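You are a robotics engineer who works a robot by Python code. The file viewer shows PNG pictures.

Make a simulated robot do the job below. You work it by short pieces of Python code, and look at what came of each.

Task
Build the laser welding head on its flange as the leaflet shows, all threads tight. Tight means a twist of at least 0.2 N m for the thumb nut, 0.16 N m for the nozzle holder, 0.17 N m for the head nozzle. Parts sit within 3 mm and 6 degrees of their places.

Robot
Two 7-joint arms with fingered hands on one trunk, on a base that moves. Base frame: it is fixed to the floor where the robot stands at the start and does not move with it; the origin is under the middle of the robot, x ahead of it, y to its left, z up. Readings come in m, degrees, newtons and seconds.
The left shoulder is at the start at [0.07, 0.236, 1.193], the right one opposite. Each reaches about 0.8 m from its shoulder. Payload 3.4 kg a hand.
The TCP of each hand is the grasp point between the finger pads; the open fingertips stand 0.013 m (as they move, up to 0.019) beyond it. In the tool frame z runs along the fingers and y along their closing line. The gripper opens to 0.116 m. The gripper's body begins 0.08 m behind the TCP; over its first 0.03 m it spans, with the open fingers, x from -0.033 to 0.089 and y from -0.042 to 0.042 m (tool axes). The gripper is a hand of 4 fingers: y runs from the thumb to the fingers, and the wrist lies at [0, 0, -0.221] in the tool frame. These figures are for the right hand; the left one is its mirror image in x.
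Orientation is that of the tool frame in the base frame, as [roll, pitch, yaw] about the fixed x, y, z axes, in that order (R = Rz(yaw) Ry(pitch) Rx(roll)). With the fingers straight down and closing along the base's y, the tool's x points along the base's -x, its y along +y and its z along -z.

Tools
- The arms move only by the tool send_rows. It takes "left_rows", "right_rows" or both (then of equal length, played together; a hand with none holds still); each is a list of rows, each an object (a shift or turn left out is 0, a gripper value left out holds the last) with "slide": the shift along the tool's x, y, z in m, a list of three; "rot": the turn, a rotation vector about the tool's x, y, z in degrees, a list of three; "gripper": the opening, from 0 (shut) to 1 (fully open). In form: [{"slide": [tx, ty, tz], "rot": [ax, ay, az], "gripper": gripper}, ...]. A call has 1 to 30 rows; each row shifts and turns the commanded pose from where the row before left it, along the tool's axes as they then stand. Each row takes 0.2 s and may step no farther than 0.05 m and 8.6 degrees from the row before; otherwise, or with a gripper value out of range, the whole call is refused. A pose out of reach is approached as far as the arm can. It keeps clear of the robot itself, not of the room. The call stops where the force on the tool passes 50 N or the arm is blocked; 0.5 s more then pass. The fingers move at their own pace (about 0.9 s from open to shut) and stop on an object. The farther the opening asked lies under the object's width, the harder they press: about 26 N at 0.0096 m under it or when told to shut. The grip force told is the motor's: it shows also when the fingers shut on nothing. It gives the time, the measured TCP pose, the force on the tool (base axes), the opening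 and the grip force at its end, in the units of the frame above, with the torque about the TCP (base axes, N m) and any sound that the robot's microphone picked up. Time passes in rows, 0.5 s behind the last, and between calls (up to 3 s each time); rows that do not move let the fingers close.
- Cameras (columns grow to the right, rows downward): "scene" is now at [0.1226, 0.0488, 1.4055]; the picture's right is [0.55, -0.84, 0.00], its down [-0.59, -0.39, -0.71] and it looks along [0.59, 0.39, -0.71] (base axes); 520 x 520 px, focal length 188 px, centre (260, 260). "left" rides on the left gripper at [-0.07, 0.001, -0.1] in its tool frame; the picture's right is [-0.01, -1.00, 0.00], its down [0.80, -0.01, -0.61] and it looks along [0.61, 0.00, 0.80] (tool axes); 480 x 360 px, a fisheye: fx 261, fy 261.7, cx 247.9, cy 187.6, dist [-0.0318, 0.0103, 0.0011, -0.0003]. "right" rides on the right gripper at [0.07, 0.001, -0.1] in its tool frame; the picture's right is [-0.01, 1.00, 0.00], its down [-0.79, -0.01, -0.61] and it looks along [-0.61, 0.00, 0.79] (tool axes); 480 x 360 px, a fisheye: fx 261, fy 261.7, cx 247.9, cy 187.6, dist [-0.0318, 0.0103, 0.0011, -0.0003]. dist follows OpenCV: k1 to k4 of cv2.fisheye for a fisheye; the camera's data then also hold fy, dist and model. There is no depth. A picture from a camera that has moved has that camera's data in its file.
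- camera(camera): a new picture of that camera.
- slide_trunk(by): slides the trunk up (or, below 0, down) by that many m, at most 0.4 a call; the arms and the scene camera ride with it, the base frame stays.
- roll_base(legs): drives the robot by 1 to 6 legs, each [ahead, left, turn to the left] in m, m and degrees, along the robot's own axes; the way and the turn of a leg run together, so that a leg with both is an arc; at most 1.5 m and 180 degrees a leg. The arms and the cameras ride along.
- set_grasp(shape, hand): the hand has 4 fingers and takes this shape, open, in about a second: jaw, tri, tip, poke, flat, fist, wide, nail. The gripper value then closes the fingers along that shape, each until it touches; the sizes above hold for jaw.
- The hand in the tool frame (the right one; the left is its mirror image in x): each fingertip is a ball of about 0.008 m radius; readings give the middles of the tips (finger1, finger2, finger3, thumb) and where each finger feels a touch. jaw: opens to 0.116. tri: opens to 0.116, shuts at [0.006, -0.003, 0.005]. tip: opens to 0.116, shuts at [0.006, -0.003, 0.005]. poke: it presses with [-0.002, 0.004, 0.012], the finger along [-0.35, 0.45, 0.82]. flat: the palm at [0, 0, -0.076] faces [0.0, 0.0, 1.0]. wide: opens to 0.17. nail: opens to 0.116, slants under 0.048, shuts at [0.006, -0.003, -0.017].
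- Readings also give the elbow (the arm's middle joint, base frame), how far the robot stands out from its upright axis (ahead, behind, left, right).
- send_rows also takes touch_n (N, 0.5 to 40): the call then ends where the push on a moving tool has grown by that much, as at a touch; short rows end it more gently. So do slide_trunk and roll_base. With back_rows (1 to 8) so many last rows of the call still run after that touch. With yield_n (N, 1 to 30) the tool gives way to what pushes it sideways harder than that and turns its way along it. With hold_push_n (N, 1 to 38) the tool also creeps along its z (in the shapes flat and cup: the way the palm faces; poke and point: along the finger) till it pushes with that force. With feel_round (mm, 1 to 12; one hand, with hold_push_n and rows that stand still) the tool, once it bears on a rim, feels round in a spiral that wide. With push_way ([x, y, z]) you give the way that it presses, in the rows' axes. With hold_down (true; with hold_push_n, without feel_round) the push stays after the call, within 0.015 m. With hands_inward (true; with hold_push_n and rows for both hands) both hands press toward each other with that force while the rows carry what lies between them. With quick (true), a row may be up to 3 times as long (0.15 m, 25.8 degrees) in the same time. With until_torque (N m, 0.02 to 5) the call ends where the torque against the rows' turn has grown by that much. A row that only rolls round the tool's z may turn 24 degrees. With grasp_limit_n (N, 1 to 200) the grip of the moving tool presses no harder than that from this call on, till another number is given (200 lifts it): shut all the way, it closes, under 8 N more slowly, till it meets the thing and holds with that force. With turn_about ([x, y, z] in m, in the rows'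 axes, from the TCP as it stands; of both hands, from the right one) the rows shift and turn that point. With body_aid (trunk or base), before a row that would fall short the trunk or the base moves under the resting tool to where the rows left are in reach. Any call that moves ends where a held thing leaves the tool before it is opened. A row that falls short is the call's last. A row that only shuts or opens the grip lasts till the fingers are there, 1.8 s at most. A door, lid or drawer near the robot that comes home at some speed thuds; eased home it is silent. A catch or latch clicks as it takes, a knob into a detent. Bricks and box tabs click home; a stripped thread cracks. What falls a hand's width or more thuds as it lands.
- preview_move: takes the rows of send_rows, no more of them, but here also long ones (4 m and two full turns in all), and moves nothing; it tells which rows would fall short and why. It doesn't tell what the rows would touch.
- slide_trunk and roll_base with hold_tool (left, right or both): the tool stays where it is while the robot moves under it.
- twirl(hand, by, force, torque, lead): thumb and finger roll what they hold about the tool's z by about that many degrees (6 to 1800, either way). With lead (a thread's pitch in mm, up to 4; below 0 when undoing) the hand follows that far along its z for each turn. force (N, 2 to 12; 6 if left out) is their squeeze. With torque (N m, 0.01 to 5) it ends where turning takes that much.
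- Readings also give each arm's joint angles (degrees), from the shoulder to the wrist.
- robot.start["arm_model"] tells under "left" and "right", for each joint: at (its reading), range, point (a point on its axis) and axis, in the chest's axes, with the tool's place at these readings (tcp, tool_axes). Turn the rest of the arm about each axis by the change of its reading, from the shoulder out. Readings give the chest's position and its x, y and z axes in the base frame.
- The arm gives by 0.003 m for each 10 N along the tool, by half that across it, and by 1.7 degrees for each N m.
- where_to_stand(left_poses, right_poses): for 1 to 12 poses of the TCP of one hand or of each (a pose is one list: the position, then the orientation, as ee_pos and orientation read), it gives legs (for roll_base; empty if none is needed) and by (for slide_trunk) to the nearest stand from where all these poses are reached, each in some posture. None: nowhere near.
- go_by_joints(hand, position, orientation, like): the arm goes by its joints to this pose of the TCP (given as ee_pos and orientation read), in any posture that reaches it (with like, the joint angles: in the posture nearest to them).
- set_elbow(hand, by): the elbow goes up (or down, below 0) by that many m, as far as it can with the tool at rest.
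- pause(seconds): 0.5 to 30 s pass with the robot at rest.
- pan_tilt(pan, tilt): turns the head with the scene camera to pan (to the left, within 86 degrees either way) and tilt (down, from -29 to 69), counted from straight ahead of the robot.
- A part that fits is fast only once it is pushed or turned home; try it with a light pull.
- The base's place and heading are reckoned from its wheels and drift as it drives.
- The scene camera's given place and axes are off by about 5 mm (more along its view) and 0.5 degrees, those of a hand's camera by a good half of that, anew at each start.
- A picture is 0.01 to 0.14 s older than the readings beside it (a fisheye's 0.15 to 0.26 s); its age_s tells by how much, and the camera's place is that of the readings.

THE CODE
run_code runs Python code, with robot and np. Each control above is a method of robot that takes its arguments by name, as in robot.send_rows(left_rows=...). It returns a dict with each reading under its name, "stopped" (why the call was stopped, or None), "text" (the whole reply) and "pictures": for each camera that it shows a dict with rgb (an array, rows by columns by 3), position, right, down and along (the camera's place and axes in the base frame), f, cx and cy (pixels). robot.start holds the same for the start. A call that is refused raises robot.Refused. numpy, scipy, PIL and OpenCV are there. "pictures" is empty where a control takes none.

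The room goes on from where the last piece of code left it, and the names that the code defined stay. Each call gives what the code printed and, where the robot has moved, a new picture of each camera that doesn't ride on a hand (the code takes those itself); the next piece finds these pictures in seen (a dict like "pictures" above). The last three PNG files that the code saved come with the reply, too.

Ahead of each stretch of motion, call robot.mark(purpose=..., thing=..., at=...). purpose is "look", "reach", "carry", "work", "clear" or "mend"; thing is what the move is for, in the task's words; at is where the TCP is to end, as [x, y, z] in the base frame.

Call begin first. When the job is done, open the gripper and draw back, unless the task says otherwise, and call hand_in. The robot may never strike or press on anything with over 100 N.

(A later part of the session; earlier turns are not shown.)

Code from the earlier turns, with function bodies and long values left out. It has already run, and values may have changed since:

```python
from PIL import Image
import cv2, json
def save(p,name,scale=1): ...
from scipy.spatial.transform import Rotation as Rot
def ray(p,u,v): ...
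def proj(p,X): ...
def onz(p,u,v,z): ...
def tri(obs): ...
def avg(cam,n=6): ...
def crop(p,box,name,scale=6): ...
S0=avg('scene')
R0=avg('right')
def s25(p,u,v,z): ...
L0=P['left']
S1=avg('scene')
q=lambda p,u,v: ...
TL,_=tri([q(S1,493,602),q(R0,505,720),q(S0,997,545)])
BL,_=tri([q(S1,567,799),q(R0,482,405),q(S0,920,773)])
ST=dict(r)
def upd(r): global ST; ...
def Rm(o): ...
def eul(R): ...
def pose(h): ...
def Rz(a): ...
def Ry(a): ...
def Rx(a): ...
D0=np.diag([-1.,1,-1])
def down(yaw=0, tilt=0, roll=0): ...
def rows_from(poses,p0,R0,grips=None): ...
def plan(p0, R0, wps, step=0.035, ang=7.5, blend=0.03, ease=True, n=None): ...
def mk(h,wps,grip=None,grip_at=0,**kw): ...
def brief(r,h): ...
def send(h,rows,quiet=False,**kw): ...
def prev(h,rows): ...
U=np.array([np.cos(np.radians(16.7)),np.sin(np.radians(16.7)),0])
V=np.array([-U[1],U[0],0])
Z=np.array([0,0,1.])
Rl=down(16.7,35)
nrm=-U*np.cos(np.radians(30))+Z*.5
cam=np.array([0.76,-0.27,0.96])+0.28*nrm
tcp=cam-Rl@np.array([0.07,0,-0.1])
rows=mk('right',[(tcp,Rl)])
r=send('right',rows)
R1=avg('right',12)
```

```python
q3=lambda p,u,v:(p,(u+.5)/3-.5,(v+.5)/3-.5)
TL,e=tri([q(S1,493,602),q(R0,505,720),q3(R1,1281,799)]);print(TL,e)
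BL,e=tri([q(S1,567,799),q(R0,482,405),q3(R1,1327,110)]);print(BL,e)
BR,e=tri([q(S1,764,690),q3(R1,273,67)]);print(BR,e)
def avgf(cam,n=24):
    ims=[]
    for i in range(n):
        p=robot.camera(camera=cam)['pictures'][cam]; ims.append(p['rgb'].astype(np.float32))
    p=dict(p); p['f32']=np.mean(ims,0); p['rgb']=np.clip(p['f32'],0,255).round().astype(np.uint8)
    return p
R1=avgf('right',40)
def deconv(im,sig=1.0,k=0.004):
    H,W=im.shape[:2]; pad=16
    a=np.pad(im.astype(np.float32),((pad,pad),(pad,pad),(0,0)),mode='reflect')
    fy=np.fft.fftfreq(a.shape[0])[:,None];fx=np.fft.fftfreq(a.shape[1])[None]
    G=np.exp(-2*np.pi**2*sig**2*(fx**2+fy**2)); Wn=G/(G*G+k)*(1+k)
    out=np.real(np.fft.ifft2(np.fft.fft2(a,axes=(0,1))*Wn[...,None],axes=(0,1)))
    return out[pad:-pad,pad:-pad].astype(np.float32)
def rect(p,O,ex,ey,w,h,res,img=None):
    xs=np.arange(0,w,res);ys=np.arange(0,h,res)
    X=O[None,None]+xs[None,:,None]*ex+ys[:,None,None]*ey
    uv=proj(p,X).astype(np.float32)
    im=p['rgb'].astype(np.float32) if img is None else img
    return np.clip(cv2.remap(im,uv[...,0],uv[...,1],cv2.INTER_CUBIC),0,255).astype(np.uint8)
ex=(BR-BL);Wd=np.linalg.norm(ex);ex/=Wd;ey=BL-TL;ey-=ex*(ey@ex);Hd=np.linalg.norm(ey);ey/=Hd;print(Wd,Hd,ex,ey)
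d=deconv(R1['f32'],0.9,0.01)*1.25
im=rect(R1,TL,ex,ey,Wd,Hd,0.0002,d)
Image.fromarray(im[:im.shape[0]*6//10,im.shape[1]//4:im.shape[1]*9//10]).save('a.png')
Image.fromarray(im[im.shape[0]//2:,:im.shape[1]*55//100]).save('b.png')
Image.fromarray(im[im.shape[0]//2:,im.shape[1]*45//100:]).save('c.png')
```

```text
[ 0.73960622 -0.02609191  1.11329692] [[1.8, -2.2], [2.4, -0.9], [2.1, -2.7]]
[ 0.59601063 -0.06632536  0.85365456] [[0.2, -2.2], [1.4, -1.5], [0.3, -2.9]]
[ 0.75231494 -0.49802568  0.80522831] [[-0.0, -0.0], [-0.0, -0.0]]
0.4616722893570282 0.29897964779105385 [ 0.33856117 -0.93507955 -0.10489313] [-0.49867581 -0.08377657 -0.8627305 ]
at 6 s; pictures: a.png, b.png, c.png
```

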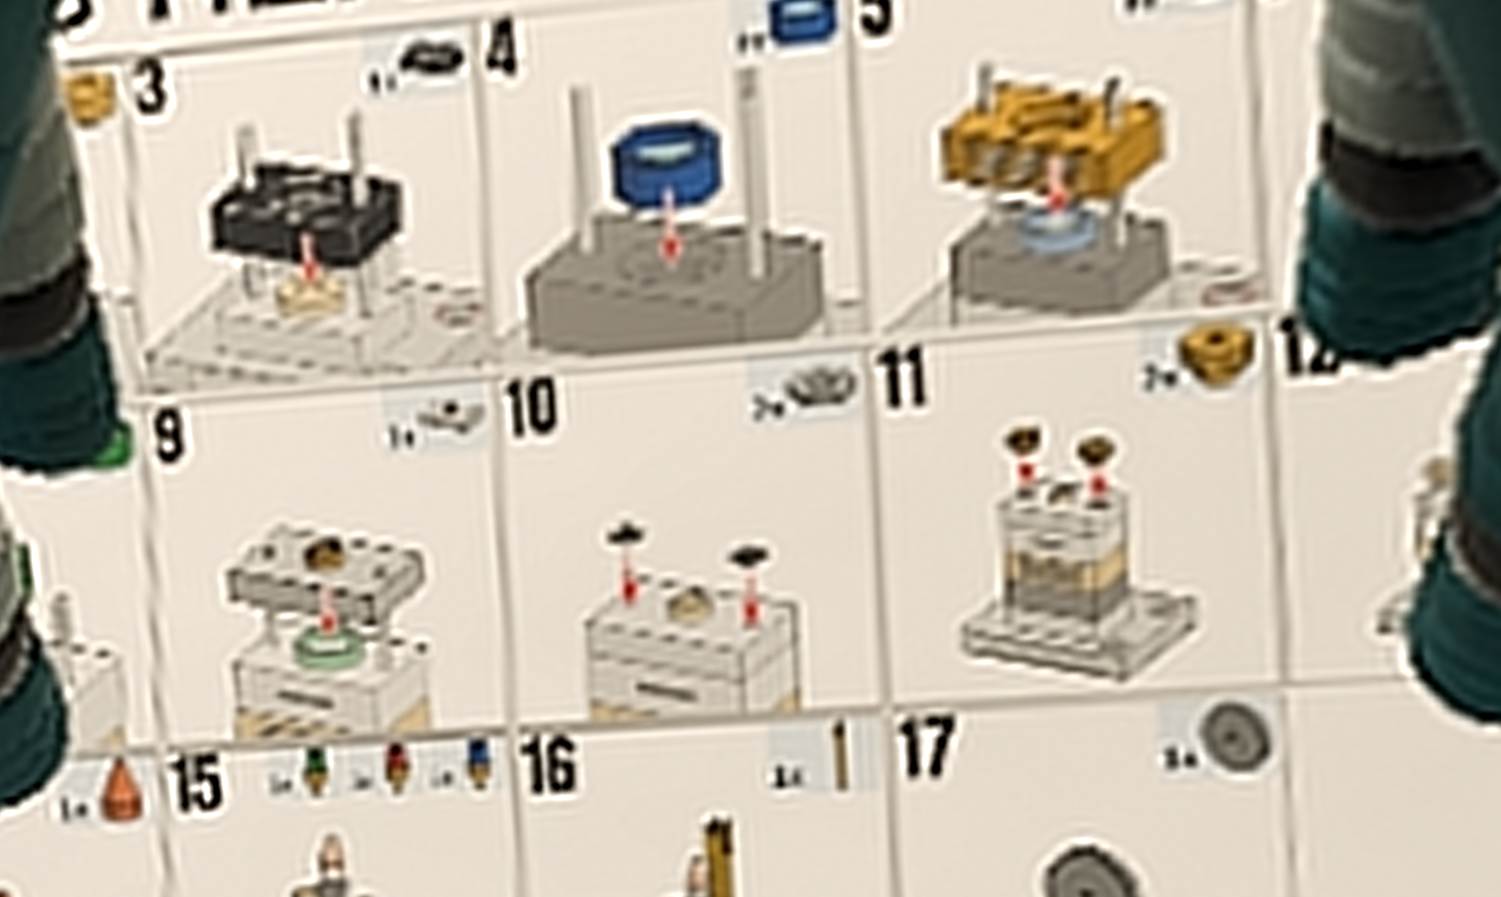

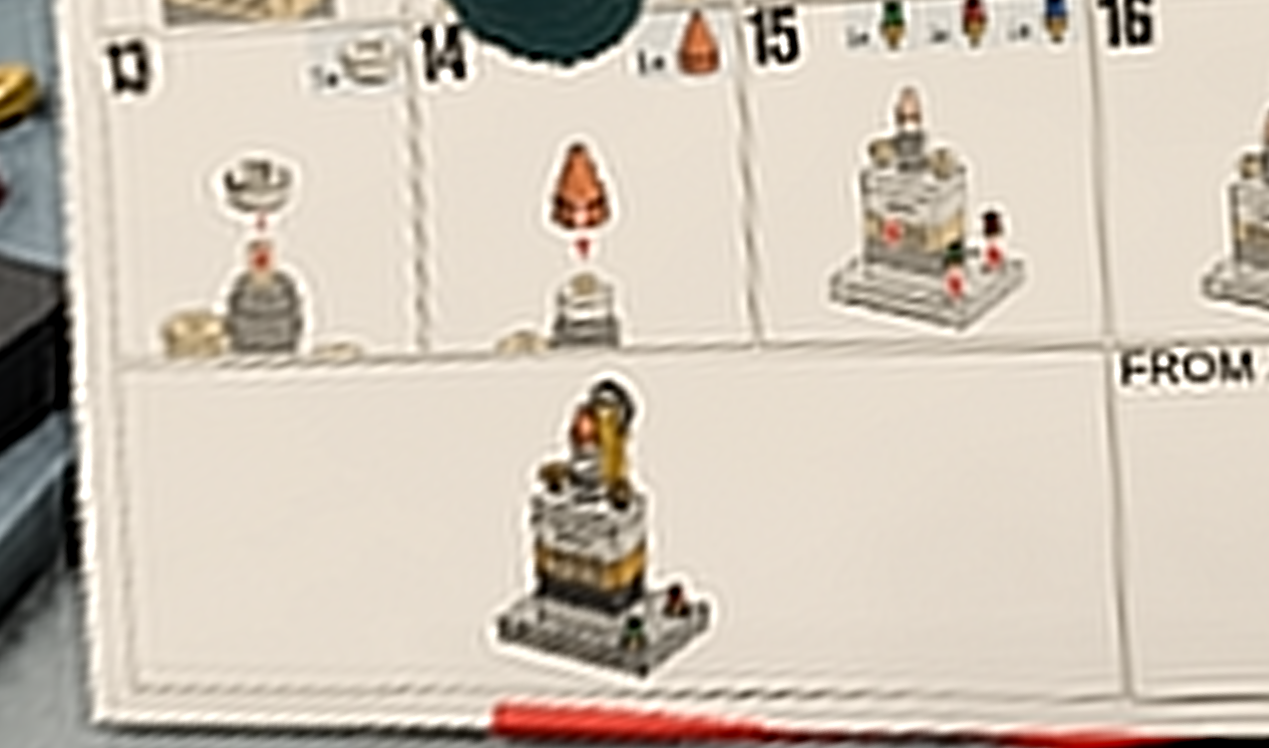

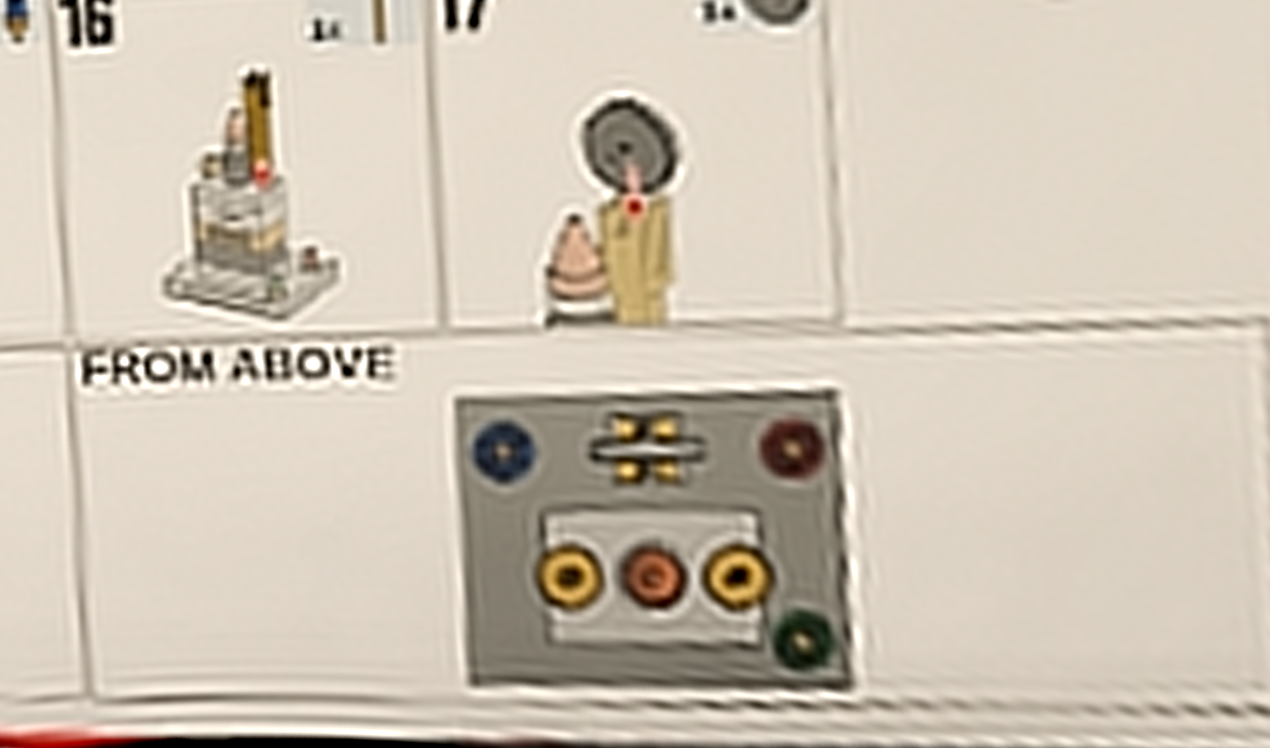

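```python
for zt in (0.80,0.82):
    bl=onz(*q3(R1,1327,110),zt);br=onz(*q3(R1,273,67),zt)
    ex=(br-bl)/np.linalg.norm(br-bl)
    o,dd=ray(*q3(R1,1281,799)); t=((bl-o)@ex)/(dd@ex); tl=o+t*dd
    print(zt,bl,br,np.linalg.norm(br-bl),tl,np.linalg.norm(tl-bl),np.degrees(np.arctan2(ex[0],-ex[1])),np.degrees(np.arcsin((tl-bl)[2]/np.linalg.norm(tl-bl))))
S2=avgf('scene',4)
ft=np.array(ST['right_fingertips']);p0,R0m=pose('right')
print(proj(S2,p0+ft@R0m.T))
crop(S2,(240,210,330,300),'a.png',12)
print(proj(R1,p0+ft@R0m.T)*3+1)
```

```text
0.8 [ 0.61558772 -0.00225983  0.8       ] [ 0.75639562 -0.50075328  0.8       ] 0.5179986357700045 [0.79499421 0.04841657 1.12055811] 0.3708264940322826 15.773229352203016 59.819086088738636
0.82 [ 0.6096799  -0.02483003  0.82      ] [ 0.74109748 -0.4900795   0.82      ] 0.48345387846623644 [0.77712197 0.02246681 1.11918045] 0.34609648442692875 15.773229352203009 59.819086088738636
[[272.78072743 263.58354202]
 [267.24969773 254.3039141 ]
 [294.34297806 242.45373521]
 [299.70475264 251.23366932]]
[[1148.8723433   420.86028923]
 [1098.99853644  597.21659204]
 [ 406.96239245  607.86606988]
 [ 355.04997418  424.12563877]]
at 6 s; pictures: a.png
```

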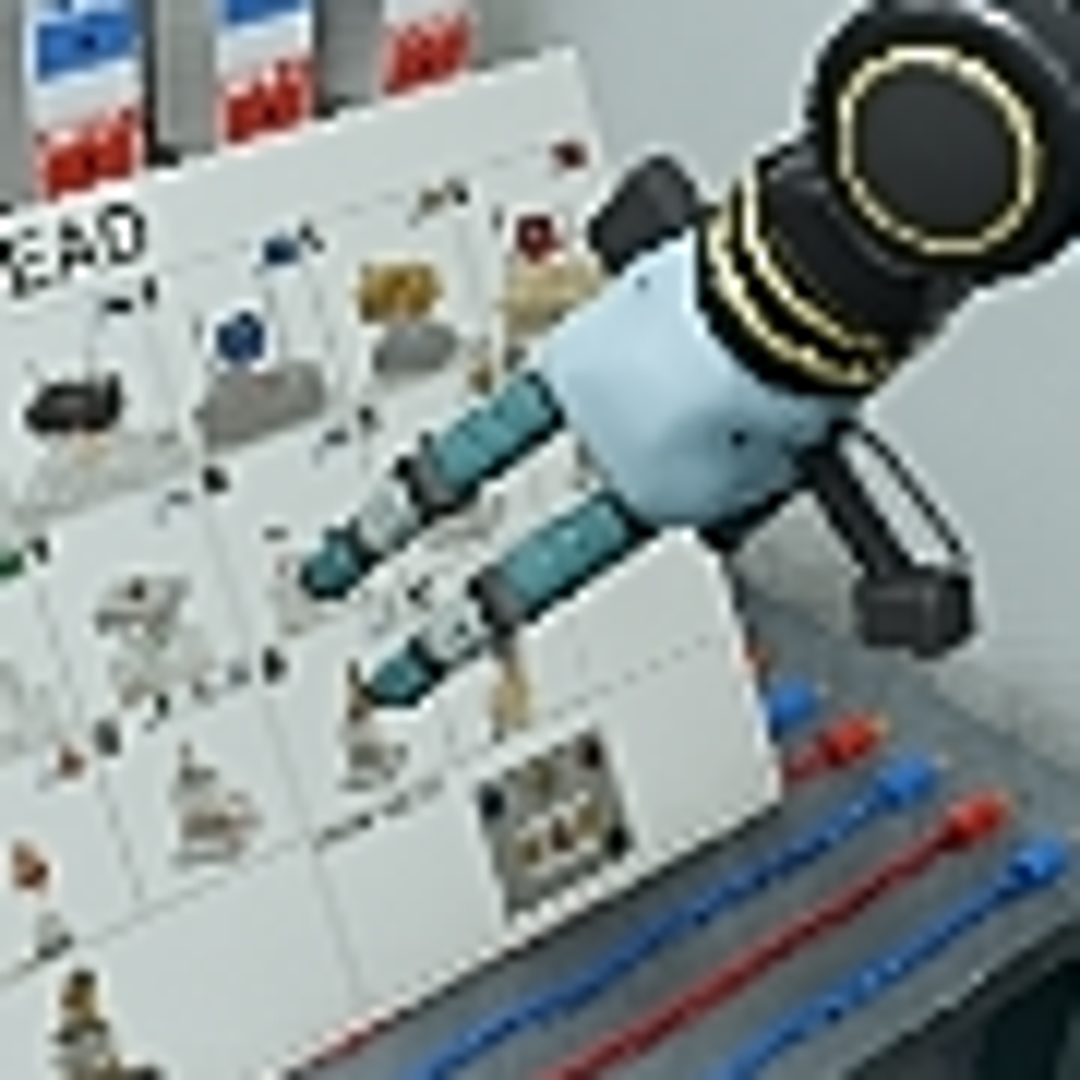

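```python
p0,_=pose('right')
t=p0+V*0.165-nrm*0.055+0.035*(U*.5+Z*.866)
robot.mark(purpose='look',thing='leaflet',at=t.round(3).tolist())
r=send('right',mk('right',[(t,Rl)]))
R2=avgf('right',40); S3=avgf('scene',4); ST2=dict(ST)
def show(p,name,box=None,scale=3,sig=0.9,k=0.01,gain=1.25,rot=False):
    d=np.clip(deconv(p['f32'],sig,k)*gain,0,255).astype(np.uint8) if sig else np.clip(p['f32']*gain,0,255).astype(np.uint8)
    im=Image.fromarray(d)
    if box: im=im.crop(box)
    im=im.resize((int(im.width*scale),int(im.height*scale)),Image.BICUBIC)
    if rot: im=im.rotate(180)
    im.save(name)
show(R2,'a.png')
show(R2,'b.png',(130,30,370,290),5,rot=True,gain=1.1)
```

```text
t=8.8 stop=None pos=[0.6517, -0.132, 1.0595] ori=[180.0, 34.8, -163.1] F=[0.3, 0.3, 0.3] T=[0.0, 0.02, -0.02] gap=0.1154 gf=0.1 J=[99.8, 36.4, -95.4, 84.6, 78.1, -61.7, -54.0] elb=[0.3031, -0.3742, 1.2311]
   right joints allow a turn about the tool's z of : [230.0, -120.0]
at 9 s; pictures: scene, a.png, b.png
```

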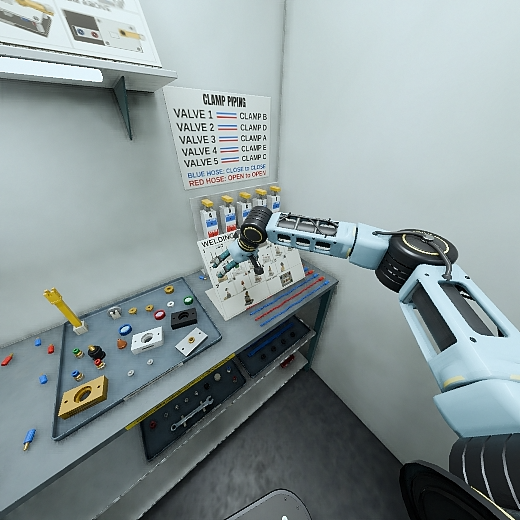

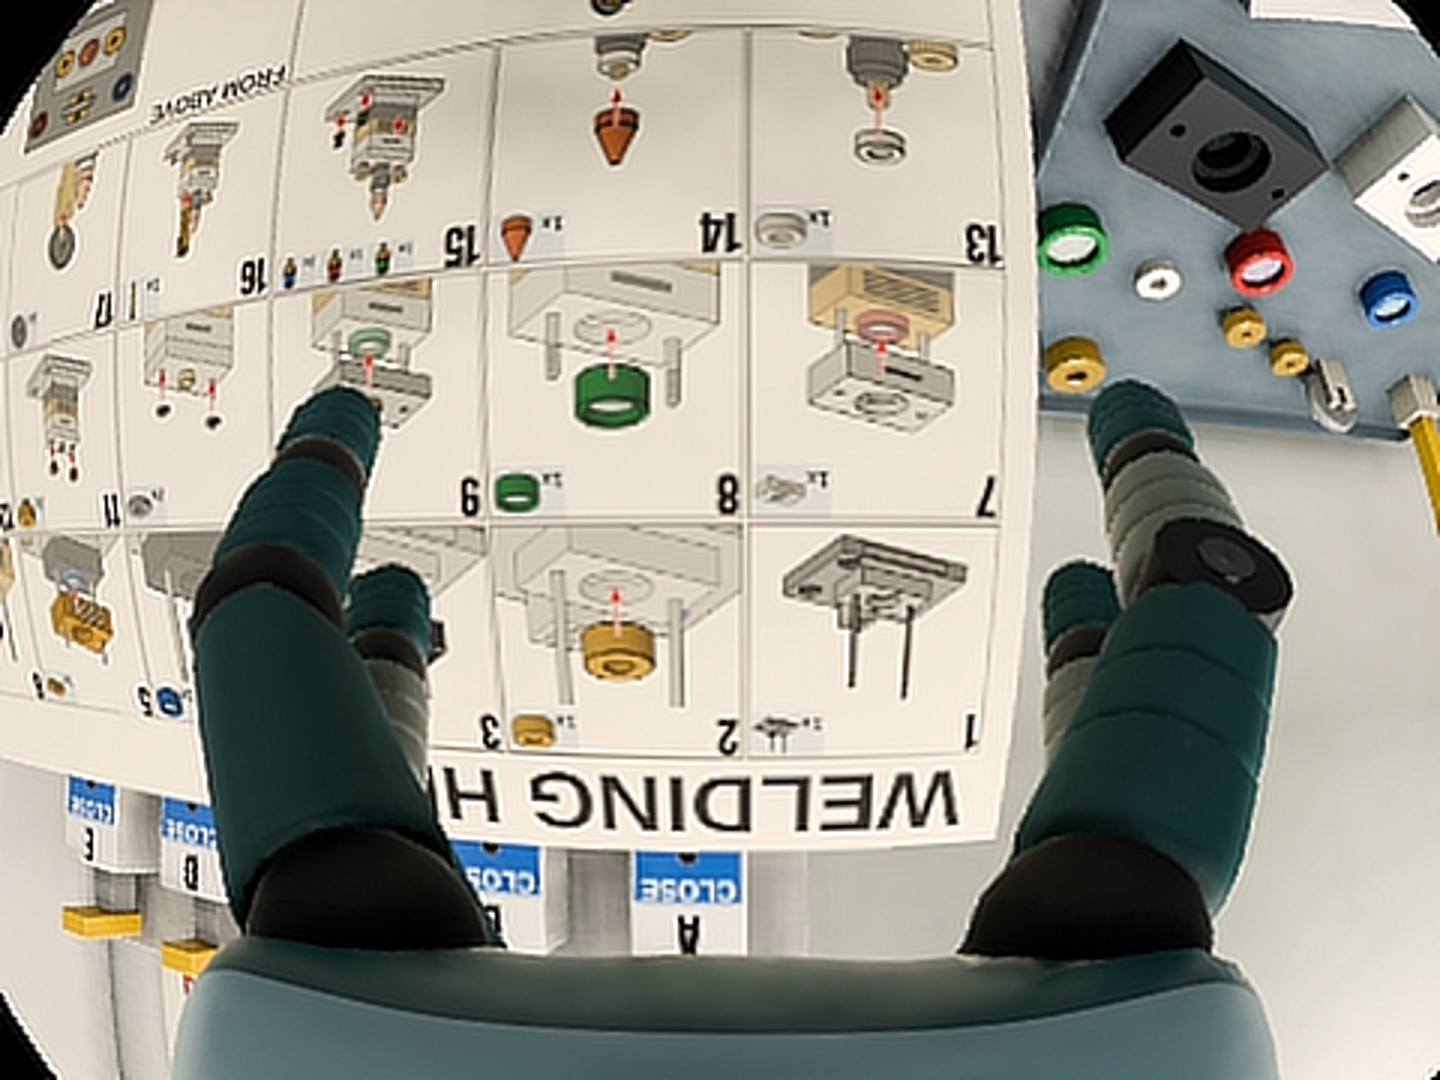

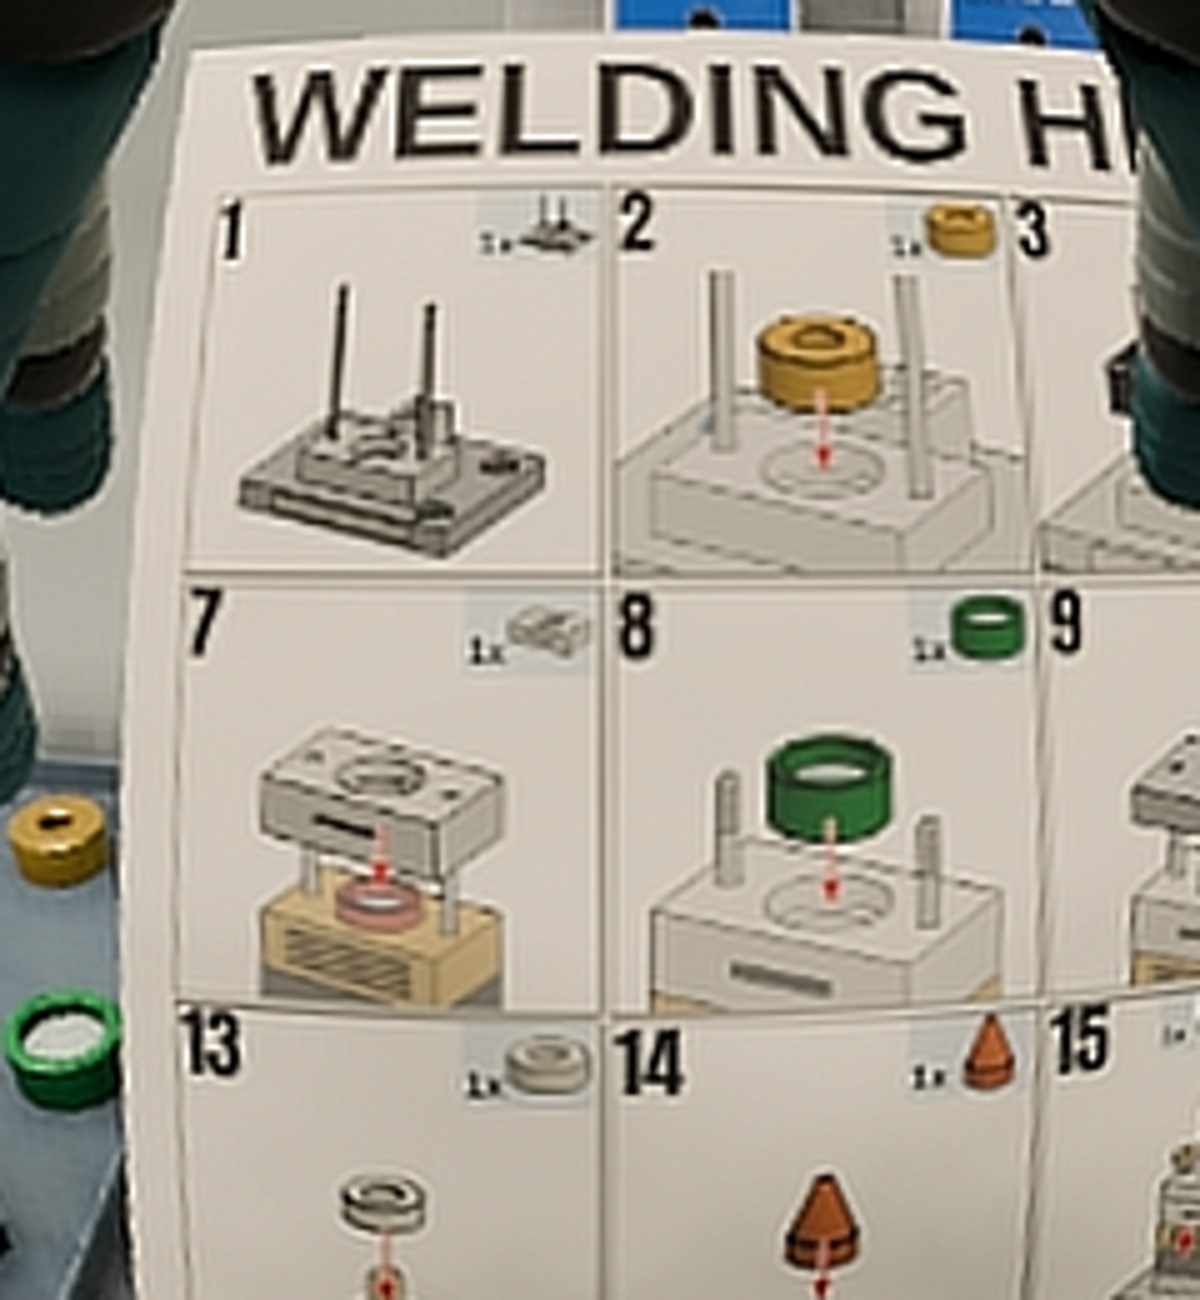

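```python
from scipy.optimize import least_squares
def camR(p):
    M=np.array([p['right'],p['down'],p['along']]).T
    u,s,vt=np.linalg.svd(M); return u@vt
def corr(p,c):
    # c: shift (m) and rotvec (rad) in the camera's own axes
    M=camR(p); q_=dict(p); q_['position']=np.array(p['position'])+M@c[:3]
    N=M@Rot.from_rotvec(c[3:6]).as_matrix(); q_['right'],q_['down'],q_['along']=N.T
    return q_
def a_(s): return lambda u,v:((u+.5)/s-.5,(v+.5)/s-.5)
A=a_(2.5);B=a_(3)
VW={'R0':(R0,'r'),'R1':(R1,'r'),'R2':(R2,'r'),'S0':(S0,'s'),'S1':(S1,'s'),'S2':(S2,'s')}
LM={'green':{'R0':A(605,520),'R2':B(1073,243),'S0':A(860,663),'S1':A(471,747)},
'red':{'R0':A(703,493),'R2':B(1260,268),'R1':B(1389,372),'S0':A(789,655),'S1':A(399,784)},
'blue':{'R0':A(805,470),'R2':B(1391,302),'S0':A(722,640),'S1':A(314,821)},
'disc':{'R0':A(669,579),'R2':B(1076,372),'S0':A(832,617),'S1':A(422,720)},
'ring':{'R0':A(667,523),'R2':B(1159,283),'S0':A(820,649),'S1':A(427,758)},
'nutA':{'R0':A(735,527),'R2':B(1244,329),'S0':A(778,630),'S1':A(374,767),'R1':B(1364,410)},
'nutB':{'R0':A(783,529),'R2':B(1289,360),'S0':A(749,616),'S1':A(332,774),'R1':B(1388,430)},
'TL':{'R2':B(995,837),'R1':B(1281,799),'R0':A(505,720),'S1':A(493,602),'S0':A(997,545)},
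'BL':{'S1':A(567,799),'R0':A(482,405),'R1':B(1327,110),'S0':A(920,773)},
'BR':{'S1':A(764,690),'R1':B(273,67)},
'fablue':{'R1':B(605,135),'R2':B(123,87),'S0':(350+1031/8-.5,200+951/8-.5)},
'fared':{'R1':B(464,149),'R2':B(38,125),'S0':(350+1196/8-.5,200+990/8-.5)},
'vB':{'R1':B(862,852),'R2':B(492,847)},
'c8':{'R1':B(1040,399),'R2':B(488,264)},
'c13':{'R1':B(1203,400),'R2':B(747,261)},
'goldb':{'S0':A(632,693),'R0':A(893,313),'S1':A(209,984)},
'wash1':{'S0':A(698,719),'R0':A(787,326),'S1':A(327,930)},
'wash2':{'S0':A(732,726),'R0':A(735,339),'S1':A(376,903)},
'plate':{'S0':A(822,749),'R0':A(601,366),'S1':A(480,848)},
'redplug':{'S0':A(517,710),'R0':A(1026,222)},
'flg':{'S0':A(443,592),'R0':A(1187,353)},
'flgG':{'S0':(140+265/6-.5,190+340/6-.5),'R0':A(1153,333)},
'flgR':{'S0':(140+322/6-.5,190+279/6-.5),'R0':A(1144,390)},
}
names=list(LM)
X0=np.array([tri([(VW[v][0],*uv) for v,uv in LM[n].items()])[0] for n in names])
tipsW=p_=None
pR1=np.array([0.6377,-0.3068,1.0575]);RR1=Rm([-180.0,34.9,-163.2]); tipsW=pR1+ft@RR1.T
tipobs=[('R1',0,B(1138,424)),('R1',1,B(1081,598)),('R1',2,B(389,602)),('R1',3,B(338,428)),('S2',0,(240+388/12-.5,210+686/12-.5)),('S2',1,(240+325/12-.5,210+577/12-.5))]
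def res(x):
    c={'r':x[:6],'s':x[6:12]};X=x[12:].reshape(-1,3);out=[]
    cv={v:corr(p,c[k]) for v,(p,k) in VW.items()}
    for i,n in enumerate(names):
        for v,uv in LM[n].items(): out+=list((proj(cv[v],X[i])-uv)/0.5)
    for v,i,uv in tipobs: out+=list((proj(cv[v],tipsW[i])-uv)/1.0)
    out+=list(x[:3]/0.003)+list(x[3:6]/0.006)+list(x[6:9]/0.006)+list(x[9:12]/0.01)
    return np.array(out)
sol=least_squares(res,np.r_[np.zeros(12),X0.ravel()],loss='soft_l1');x=sol.x
print(np.sqrt(np.mean(sol.fun**2)),x[:3]*1e3,np.degrees(x[3:6]),x[6:9]*1e3,np.degrees(x[9:12]))
CAL={'right':x[:6].copy(),'scene':x[6:12].copy(),'left':np.zeros(6)}
XL=dict(zip(names,x[12:].reshape(-1,3)))
cv={v:corr(p,{'r':x[:6],'s':x[6:12]}[k]) for v,(p,k) in VW.items()}
for n in names: print(n,XL[n].round(4),{v:np.round(proj(cv[v],XL[n])-uv,1).tolist() for v,uv in LM[n].items()})
print([np.round(proj(cv[v],tipsW[i])-uv,1) for v,i,uv in tipobs])
```

```text
1.2273708285551752 [ 2.44033016 -0.85002524 -1.0854983 ] [-0.2484618   0.36830738  0.14072238] [-0.62332679 -6.04800988  3.16141363] [0.51013005 0.19910036 0.48052304]
green [0.7396 0.0552 0.8718] {'R0': [0.1, 0.5], 'R2': [0.0, 0.0], 'S0': [0.3, 0.7], 'S1': [-0.1, 0.3]}
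red [0.7035 0.1582 0.8717] {'R0': [0.2, 0.5], 'R2': [0.2, -0.3], 'R1': [0.1, -0.5], 'S0': [0.4, -0.6], 'S1': [-0.1, -0.4]}
blue [0.6746 0.2638 0.871 ] {'R0': [-0.0, 0.3], 'R2': [0.1, -0.3], 'S0': [0.4, 0.1], 'S1': [-0.4, -0.0]}
disc [0.8323 0.1283 0.8731] {'R0': [0.3, 0.4], 'R2': [0.1, -0.3], 'S0': [0.4, -0.4], 'S1': [0.3, 0.2]}
ring [0.7473 0.1219 0.867 ] {'R0': [-0.0, -0.1], 'R2': [0.0, -0.1], 'S0': [0.0, -0.3], 'S1': [-0.1, -0.2]}
nutA [0.7498 0.1964 0.8713] {'R0': [-0.1, -0.4], 'R2': [-0.1, 0.0], 'S0': [0.1, -0.3], 'S1': [-0.2, 0.1], 'R1': [-0.0, 0.1]}
nutB [0.7561 0.2528 0.8721] {'R0': [0.2, 0.2], 'R2': [-0.1, -0.2], 'S0': [0.2, -0.2], 'S1': [0.1, 0.1], 'R1': [0.2, -0.0]}
TL [ 0.7392 -0.0252  1.1178] {'R2': [0.2, 0.2], 'R1': [-0.4, -0.4], 'R0': [0.0, -0.2], 'S1': [0.1, 0.5], 'S0': [0.4, -0.7]}
BL [ 0.5962 -0.0645  0.8598] {'S1': [-0.9, 0.7], 'R0': [-1.0, -0.9], 'R1': [-0.2, 0.3], 'S0': [0.1, -0.1]}
BR [ 0.6996 -0.4574  0.8729] {'S1': [-0.0, -0.0], 'R1': [-0.0, -0.0]}
fablue [ 0.7002 -0.3315  0.9012] {'R1': [-0.1, 0.7], 'R2': [-0.1, -0.6], 'S0': [-0.3, 0.1]}
fared [ 0.7124 -0.3779  0.902 ] {'R1': [-0.1, 0.4], 'R2': [-0.2, -0.6], 'S0': [-0.4, -0.2]}
vB [ 0.8804 -0.1725  1.1255] {'R1': [0.0, 0.2], 'R2': [0.0, -0.2]}
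c8 [ 0.7026 -0.182   0.9755] {'R1': [-0.1, 0.6], 'R2': [0.1, -0.4]}
c13 [ 0.6837 -0.1185  0.9789] {'R1': [-0.3, 6.7], 'R2': [0.1, -0.5]}
goldb [0.4911 0.3227 0.8739] {'S0': [-0.1, 0.9], 'R0': [0.2, -0.1], 'S1': [-0.0, -0.5]}
wash1 [0.5156 0.2248 0.8604] {'S0': [-0.3, -0.2], 'R0': [-0.1, -0.1], 'S1': [0.1, -0.1]}
wash2 [0.5321 0.1776 0.8573] {'S0': [-0.2, 0.1], 'R0': [-0.2, 0.0], 'S1': [-0.1, -0.1]}
plate [0.5542 0.0549 0.8691] {'S0': [0.2, 0.3], 'R0': [-0.0, 0.2], 'S1': [-0.3, 0.1]}
redplug [0.3919 0.4664 0.8473] {'S0': [-0.1, -0.1], 'R0': [-0.1, -0.0]}
flg [0.4877 0.7227 0.9008] {'S0': [0.2, 0.4], 'R0': [0.3, 0.1]}
flgG [0.488  0.6978 0.8567] {'S0': [0.2, 0.3], 'R0': [0.3, 0.1]}
flgR [0.5668 0.7226 0.8546] {'S0': [0.1, 0.1], 'R0': [0.1, 0.0]}
[array([-3. , -0.6]), array([-0.1, -0.1]), array([1.5, 2.5]), array([0.8, 0.3]), array([0.6, 0.3]), array([0.2, 0.1])]
at 9 s; pictures: none, as the robot has not moved
```

```python
def C(p,cam): return corr(p,CAL[cam])
s0=C(S0,'scene');s1=C(S1,'scene');r0=C(R0,'right');r2=C(R2,'right')
pts={}
for nm,p,uv,z in [('benchFL',s0,(302,697),.85),('benchFLl',L0,(232,267),.85),('benchF',s0,(893,855),.85),('benchFR',s1,(847,705),.85),('benchFRr',r0,(110,440),.85),('benchBL',s0,(460,540),.85),('benchB',s0,(940,622),.85),('trayFL',s0,(582,730),.86),('trayFR',s0,(890,798),.86),('trayBL',s0,(655,574),.86),('trayBR',s0,(874,607),.86),('floorL',s0,(455,890),0),('floorR',s1,(780,925),0),('floorR2',s1,(1000,1160),0),('fl1',L0,(466,162),0),('fl2',L0,(557,402),0),('fl3',L0,(1103,286),0),('wallL',L0,(140,60),.85)]:
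    X=onz(p,*A(*uv),z);pts[nm]=X;print(nm,X.round(3),'uv',round(X@U,3),round(X@V,3))
dv=pts['benchFR']-pts['benchFL'];print(np.degrees(np.arctan2(dv[0],-dv[1])))
for n in names: print(n,round(XL[n]@U,3),round(XL[n]@V,3))
im=rect(s0,U*1.0+V*0.8+Z*0.86,-V,-U,1.15,0.65,0.001);Image.fromarray(im).save('a.png')
im=rect(r0,U*1.0+V*0.8+Z*0.86,-V,-U,1.15,0.65,0.001);Image.fromarray(im).save('b.png')
for nm,a,b in [('shelfLow',(1040,1058),(770,905)),('shelfUp',(1160,1035),(788,832)),('lamp',(880,2),(258,197))]:
    X,e=tri([(s0,*A(*a)),(s1,*A(*b))]);print(nm,X.round(3),round(X@U,3),round(X@V,3),e)
for nm,a,b in [('shelfLowR',(1040,1058),(330,278)),('shelfUpR',(1160,1035),(258,312)),('shelfLowL',(460,870),(953,78)),('shelfUpL',(420,818),(1040,98))]:
    X,e=tri([(s0,*A(*a)),(r0,*A(*b))]);print(nm,X.round(3),round(X@U,3),round(X@V,3),e)
```

```text
benchFL [0.229 0.762 0.85 ] uv 0.439 0.664
benchFLl [0.226 0.757 0.85 ] uv 0.434 0.66
benchF [ 0.472 -0.061  0.85 ] uv 0.434 -0.194
benchFR [ 0.631 -0.595  0.85 ] uv 0.434 -0.751
benchFRr [ 0.631 -0.59   0.85 ] uv 0.435 -0.746
benchBL [0.674 0.916 0.85 ] uv 0.909 0.683
benchB [ 0.95  -0.036  0.85 ] uv 0.9 -0.307
trayFL [0.409 0.353 0.86 ] uv 0.494 0.22
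trayFR [ 0.537 -0.04   0.86 ] uv 0.503 -0.192
trayBL [0.787 0.47  0.86 ] uv 0.889 0.224
trayBR [0.916 0.075 0.86 ] uv 0.898 -0.191
floorL [0.227 0.779 0.   ] uv 0.441 0.681
floorR [ 0.64  -0.609  0.   ] uv 0.438 -0.767
floorR2 [ 0.082 -0.775  0.   ] uv -0.144 -0.766
fl1 [0.141 0.743 0.   ] uv 0.348 0.672
fl2 [-0.435  0.578  0.   ] uv -0.251 0.678
fl3 [-0.027 -0.819  0.   ] uv -0.262 -0.777
wallL [0.423 0.817 0.85 ] uv 0.64 0.661
16.50115784374358
green 0.724 -0.16
red 0.719 -0.051
blue 0.722 0.059
disc 0.834 -0.116
ring 0.751 -0.098
nutA 0.775 -0.027
nutB 0.797 0.025
TL 0.701 -0.237
BL 0.553 -0.233
BR 0.539 -0.639
fablue 0.575 -0.519
fared 0.574 -0.567
vB 0.794 -0.418
c8 0.621 -0.376
c13 0.621 -0.31
goldb 0.563 0.168
wash1 0.558 0.067
wash2 0.561 0.017
plate 0.547 -0.107
redplug 0.509 0.334
flg 0.675 0.552
flgG 0.668 0.528
flgR 0.751 0.529
shelfLow [ 0.653 -0.564  0.12 ] 0.463 -0.728 [[0.0, 0.1], [-0.0, -0.0]]
shelfUp [ 0.632 -0.538  0.491] 0.451 -0.697 [[-0.0, -0.3], [0.1, 0.2]]
lamp [-0.616 -0.172  1.297] -0.639 0.012 [[-3.8, 11.6], [-1.4, -8.8]]
shelfLowR [ 1.03  -1.009 -0.797] 0.696 -1.262 [[0.8, 0.2], [0.5, -0.3]]
shelfUpR [ 0.632 -0.536  0.484] 0.452 -0.695 [[-1.9, -0.5], [-1.1, 0.5]]
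shelfLowL [0.264 0.772 0.072] 0.475 0.664 [[-0.1, -0.1], [-0.2, -0.0]]
shelfUpL [0.262 0.774 0.391] 0.473 0.667 [[-0.8, -0.9], [-1.5, -0.5]]
at 9 s; pictures: a.png, b.png
```

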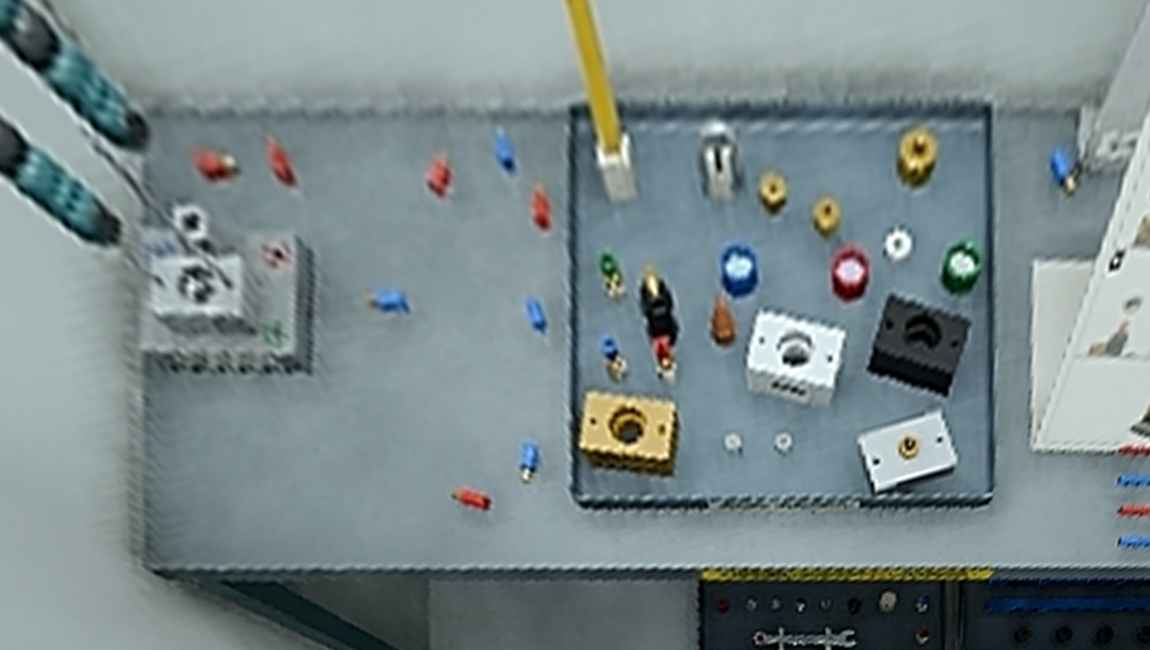

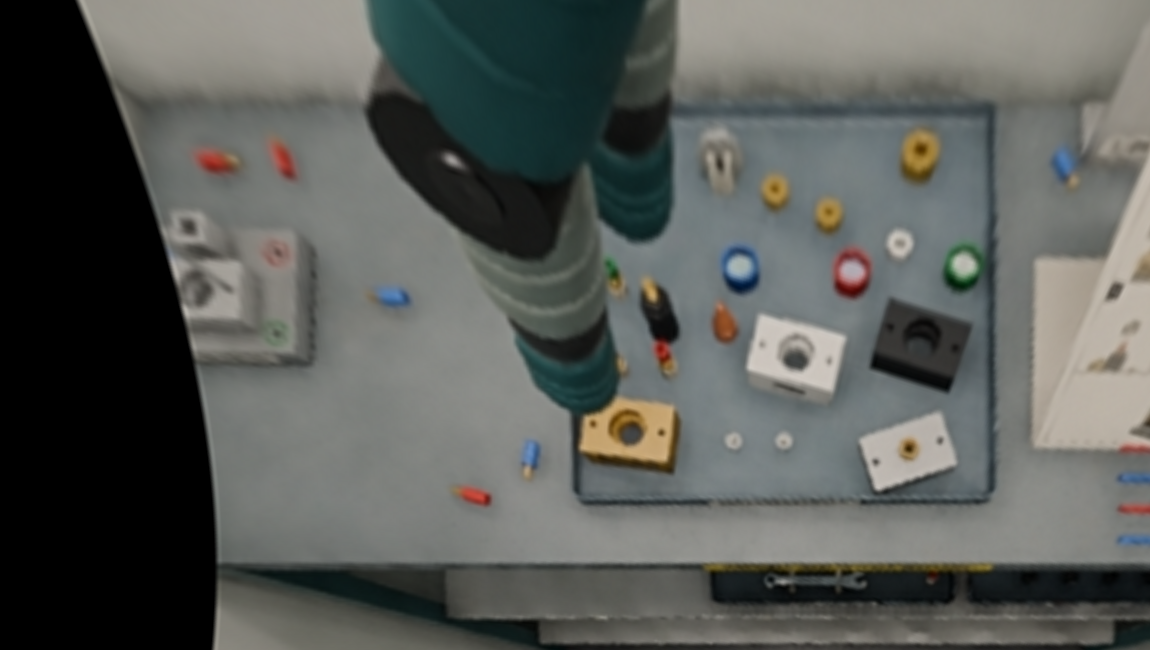

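```python
TH=16.5
U=np.array([np.cos(np.radians(TH)),np.sin(np.radians(TH)),0]);V=np.array([-U[1],U[0],0])
def W(u,v,z): return U*u+V*v+Z*z
def uvz(X): X=np.asarray(X); return np.stack([X@U,X@V,X[...,2]],-1)
Xb,e=tri([(s0,*A(622,1095)),(L0,*A(804,193))]);print(Xb,e)
Xb2,e=tri([(s0,*A(747,1208)),(L0,*A(930,210))]);print(Xb2,e)
im=rect(L0,np.array([0.45,0.45,Xb2[2]-0.01]),np.array([0,-1.,0]),np.array([-1.,0,0]),0.9,0.9,0.001)
for k in range(0,900,100): cv2.line(im,(k+50,0),(k+50,899),(255,255,0),1);cv2.line(im,(0,k+50),(899,k+50),(255,255,0),1)
Image.fromarray(im).save('a.png')
AM=robot.start['arm_model']
def fk(h,qd,full=False):
    m=AM[h];R=np.eye(3);t=np.zeros(3);pts=[]
    for i in range(7):
        a=np.array(m['axis'][i]);a/=np.linalg.norm(a);p=np.array(m['point'][i])
        pts.append(R@p+t)
        Ri=Rot.from_rotvec(a*np.radians(qd[i]-m['at'][i])).as_matrix()
        t=t+R@(p-Ri@p);R=R@Ri
    T=np.array(m['tool_axes']).T
    return (R@np.array(m['tcp'])+t,R@T,np.array(pts))
cp=np.array(ST['chest position']);ca=np.array(ST['chest axes']).T
p,R,pts_=fk('right',ST['right_joint angles']);print(cp+ca@p,ST['right_ee_pos'],eul(ca@R),ST['right_orientation'],cp+ca@pts_[3],ST['right_elbow'])
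print(ST['text'])
for h in ('left',):
    for qq in ([0,0,0,2,0,0,0],[0,5,0,30,0,0,0],[-10,8,0,90,0,0,0],[-20,8,0,120,0,0,0]):
        p,R,pts_=fk(h,qq);print(qq,p.round(3),R.round(2).T.tolist(),pts_[3].round(3),pts_[5].round(3))
```

```text
[0.13697027 0.12448009 0.24160465] [[0.0, -0.0], [-0.0, 0.0]]
[ 0.1362881  -0.11923873  0.24066177] [[-0.4, 0.3], [0.3, -0.3]]
[ 0.64999793 -0.13430195  1.06179821] [0.6517, -0.132, 1.0595] [ 179.89074095   35.0086306  -163.32011612] [180.0, 34.8, -163.1] [ 0.30403014 -0.37721192  1.23288711] [0.3031, -0.3742, 1.2311]
time: 8.8
left_ee_pos: [0.2982, 0.4368, 1.211]
left_orientation: [-179.9, -0.1, -180.0]
left_force: [-1.0, 0.4, 0.4]
left_wrist_torque: [-0.02, 0.03, 0.01]
left_finger_gap: 0.1158
left_gripper_force: 0.0
left_shape: jaw
left_fingertips: [[-0.0191, 0.0662, 0.0046], [0.0191, 0.0661, 0.0053], [0.019, -0.0662, 0.0043], [-0.019, -0.0661, 0.005]]
left_joint angles: [36.9, 114.0, -5.5, 108.7, -58.6, 113.3, -73.7]
left_elbow: [0.0264, 0.4873, 1.3002]
right_ee_pos: [0.6517, -0.132, 1.0595]
right_orientation: [180.0, 34.8, -163.1]
right_force: [0.3, 0.3, 0.3]
right_wrist_torque: [0.0, 0.02, -0.02]
right_finger_gap: 0.1154
right_gripper_force: 0.1
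right_shape: jaw
right_fingertips: [[0.0192, 0.0658, 0.0047], [-0.0182, 0.066, 0.0045], [-0.0198, -0.066, 0.0048], [0.0193, -0.0655, 0.0054]]
right_joint angles: [99.8, 36.4, -95.4, 84.6, 78.1, -61.7, -54.0]
right_elbow: [0.3031, -0.3742, 1.2311]
right joints allow a turn about the tool's z of: [230.0, -120.0]
trunk travel left (down, up): [-0.7, 0.24]
robot x, y, heading: [-0.0034, 0.0004, 0.1]
stands out: [0.701, 0.263, 0.558, 0.442]
chest position: [0.0019, 0.0004, 1.1956]
chest axes: [[1.0, 0.0, -0.0022], [0.0, 1.0, -0.0008], [0.0022, 0.0008, 1.0]]
head pan, tilt: [-20.0, 35.1]
[0, 0, 0, 2, 0, 0, 0] [ 0.088  0.235 -0.798] [[0.0, 1.0, 0.0], [1.0, -0.0, 0.04], [0.04, 0.0, -1.0]] [ 0.097  0.234 -0.273] [ 0.08   0.235 -0.577]
[0, 5, 0, 30, 0, 0, 0] [ 0.335  0.3   -0.738] [[-0.0, 1.0, 0.09], [0.87, -0.04, 0.5], [0.5, 0.08, -0.86]] [ 0.097  0.258 -0.272] [ 0.224  0.283 -0.548]
[-10, 8, 0, 90, 0, 0, 0] [ 0.562  0.277 -0.389] [[0.02, 0.99, 0.14], [0.17, -0.14, 0.98], [0.99, 0.0, -0.17]] [ 0.05   0.272 -0.271] [ 0.344  0.277 -0.351]
[-20, 8, 0, 120, 0, 0, 0] [ 0.524  0.239 -0.202] [[0.05, 0.99, 0.13], [-0.18, -0.12, 0.98], [0.98, -0.07, 0.17]] [ 0.003  0.272 -0.264] [ 0.306  0.255 -0.24 ]
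at 9 s; pictures: a.png
```

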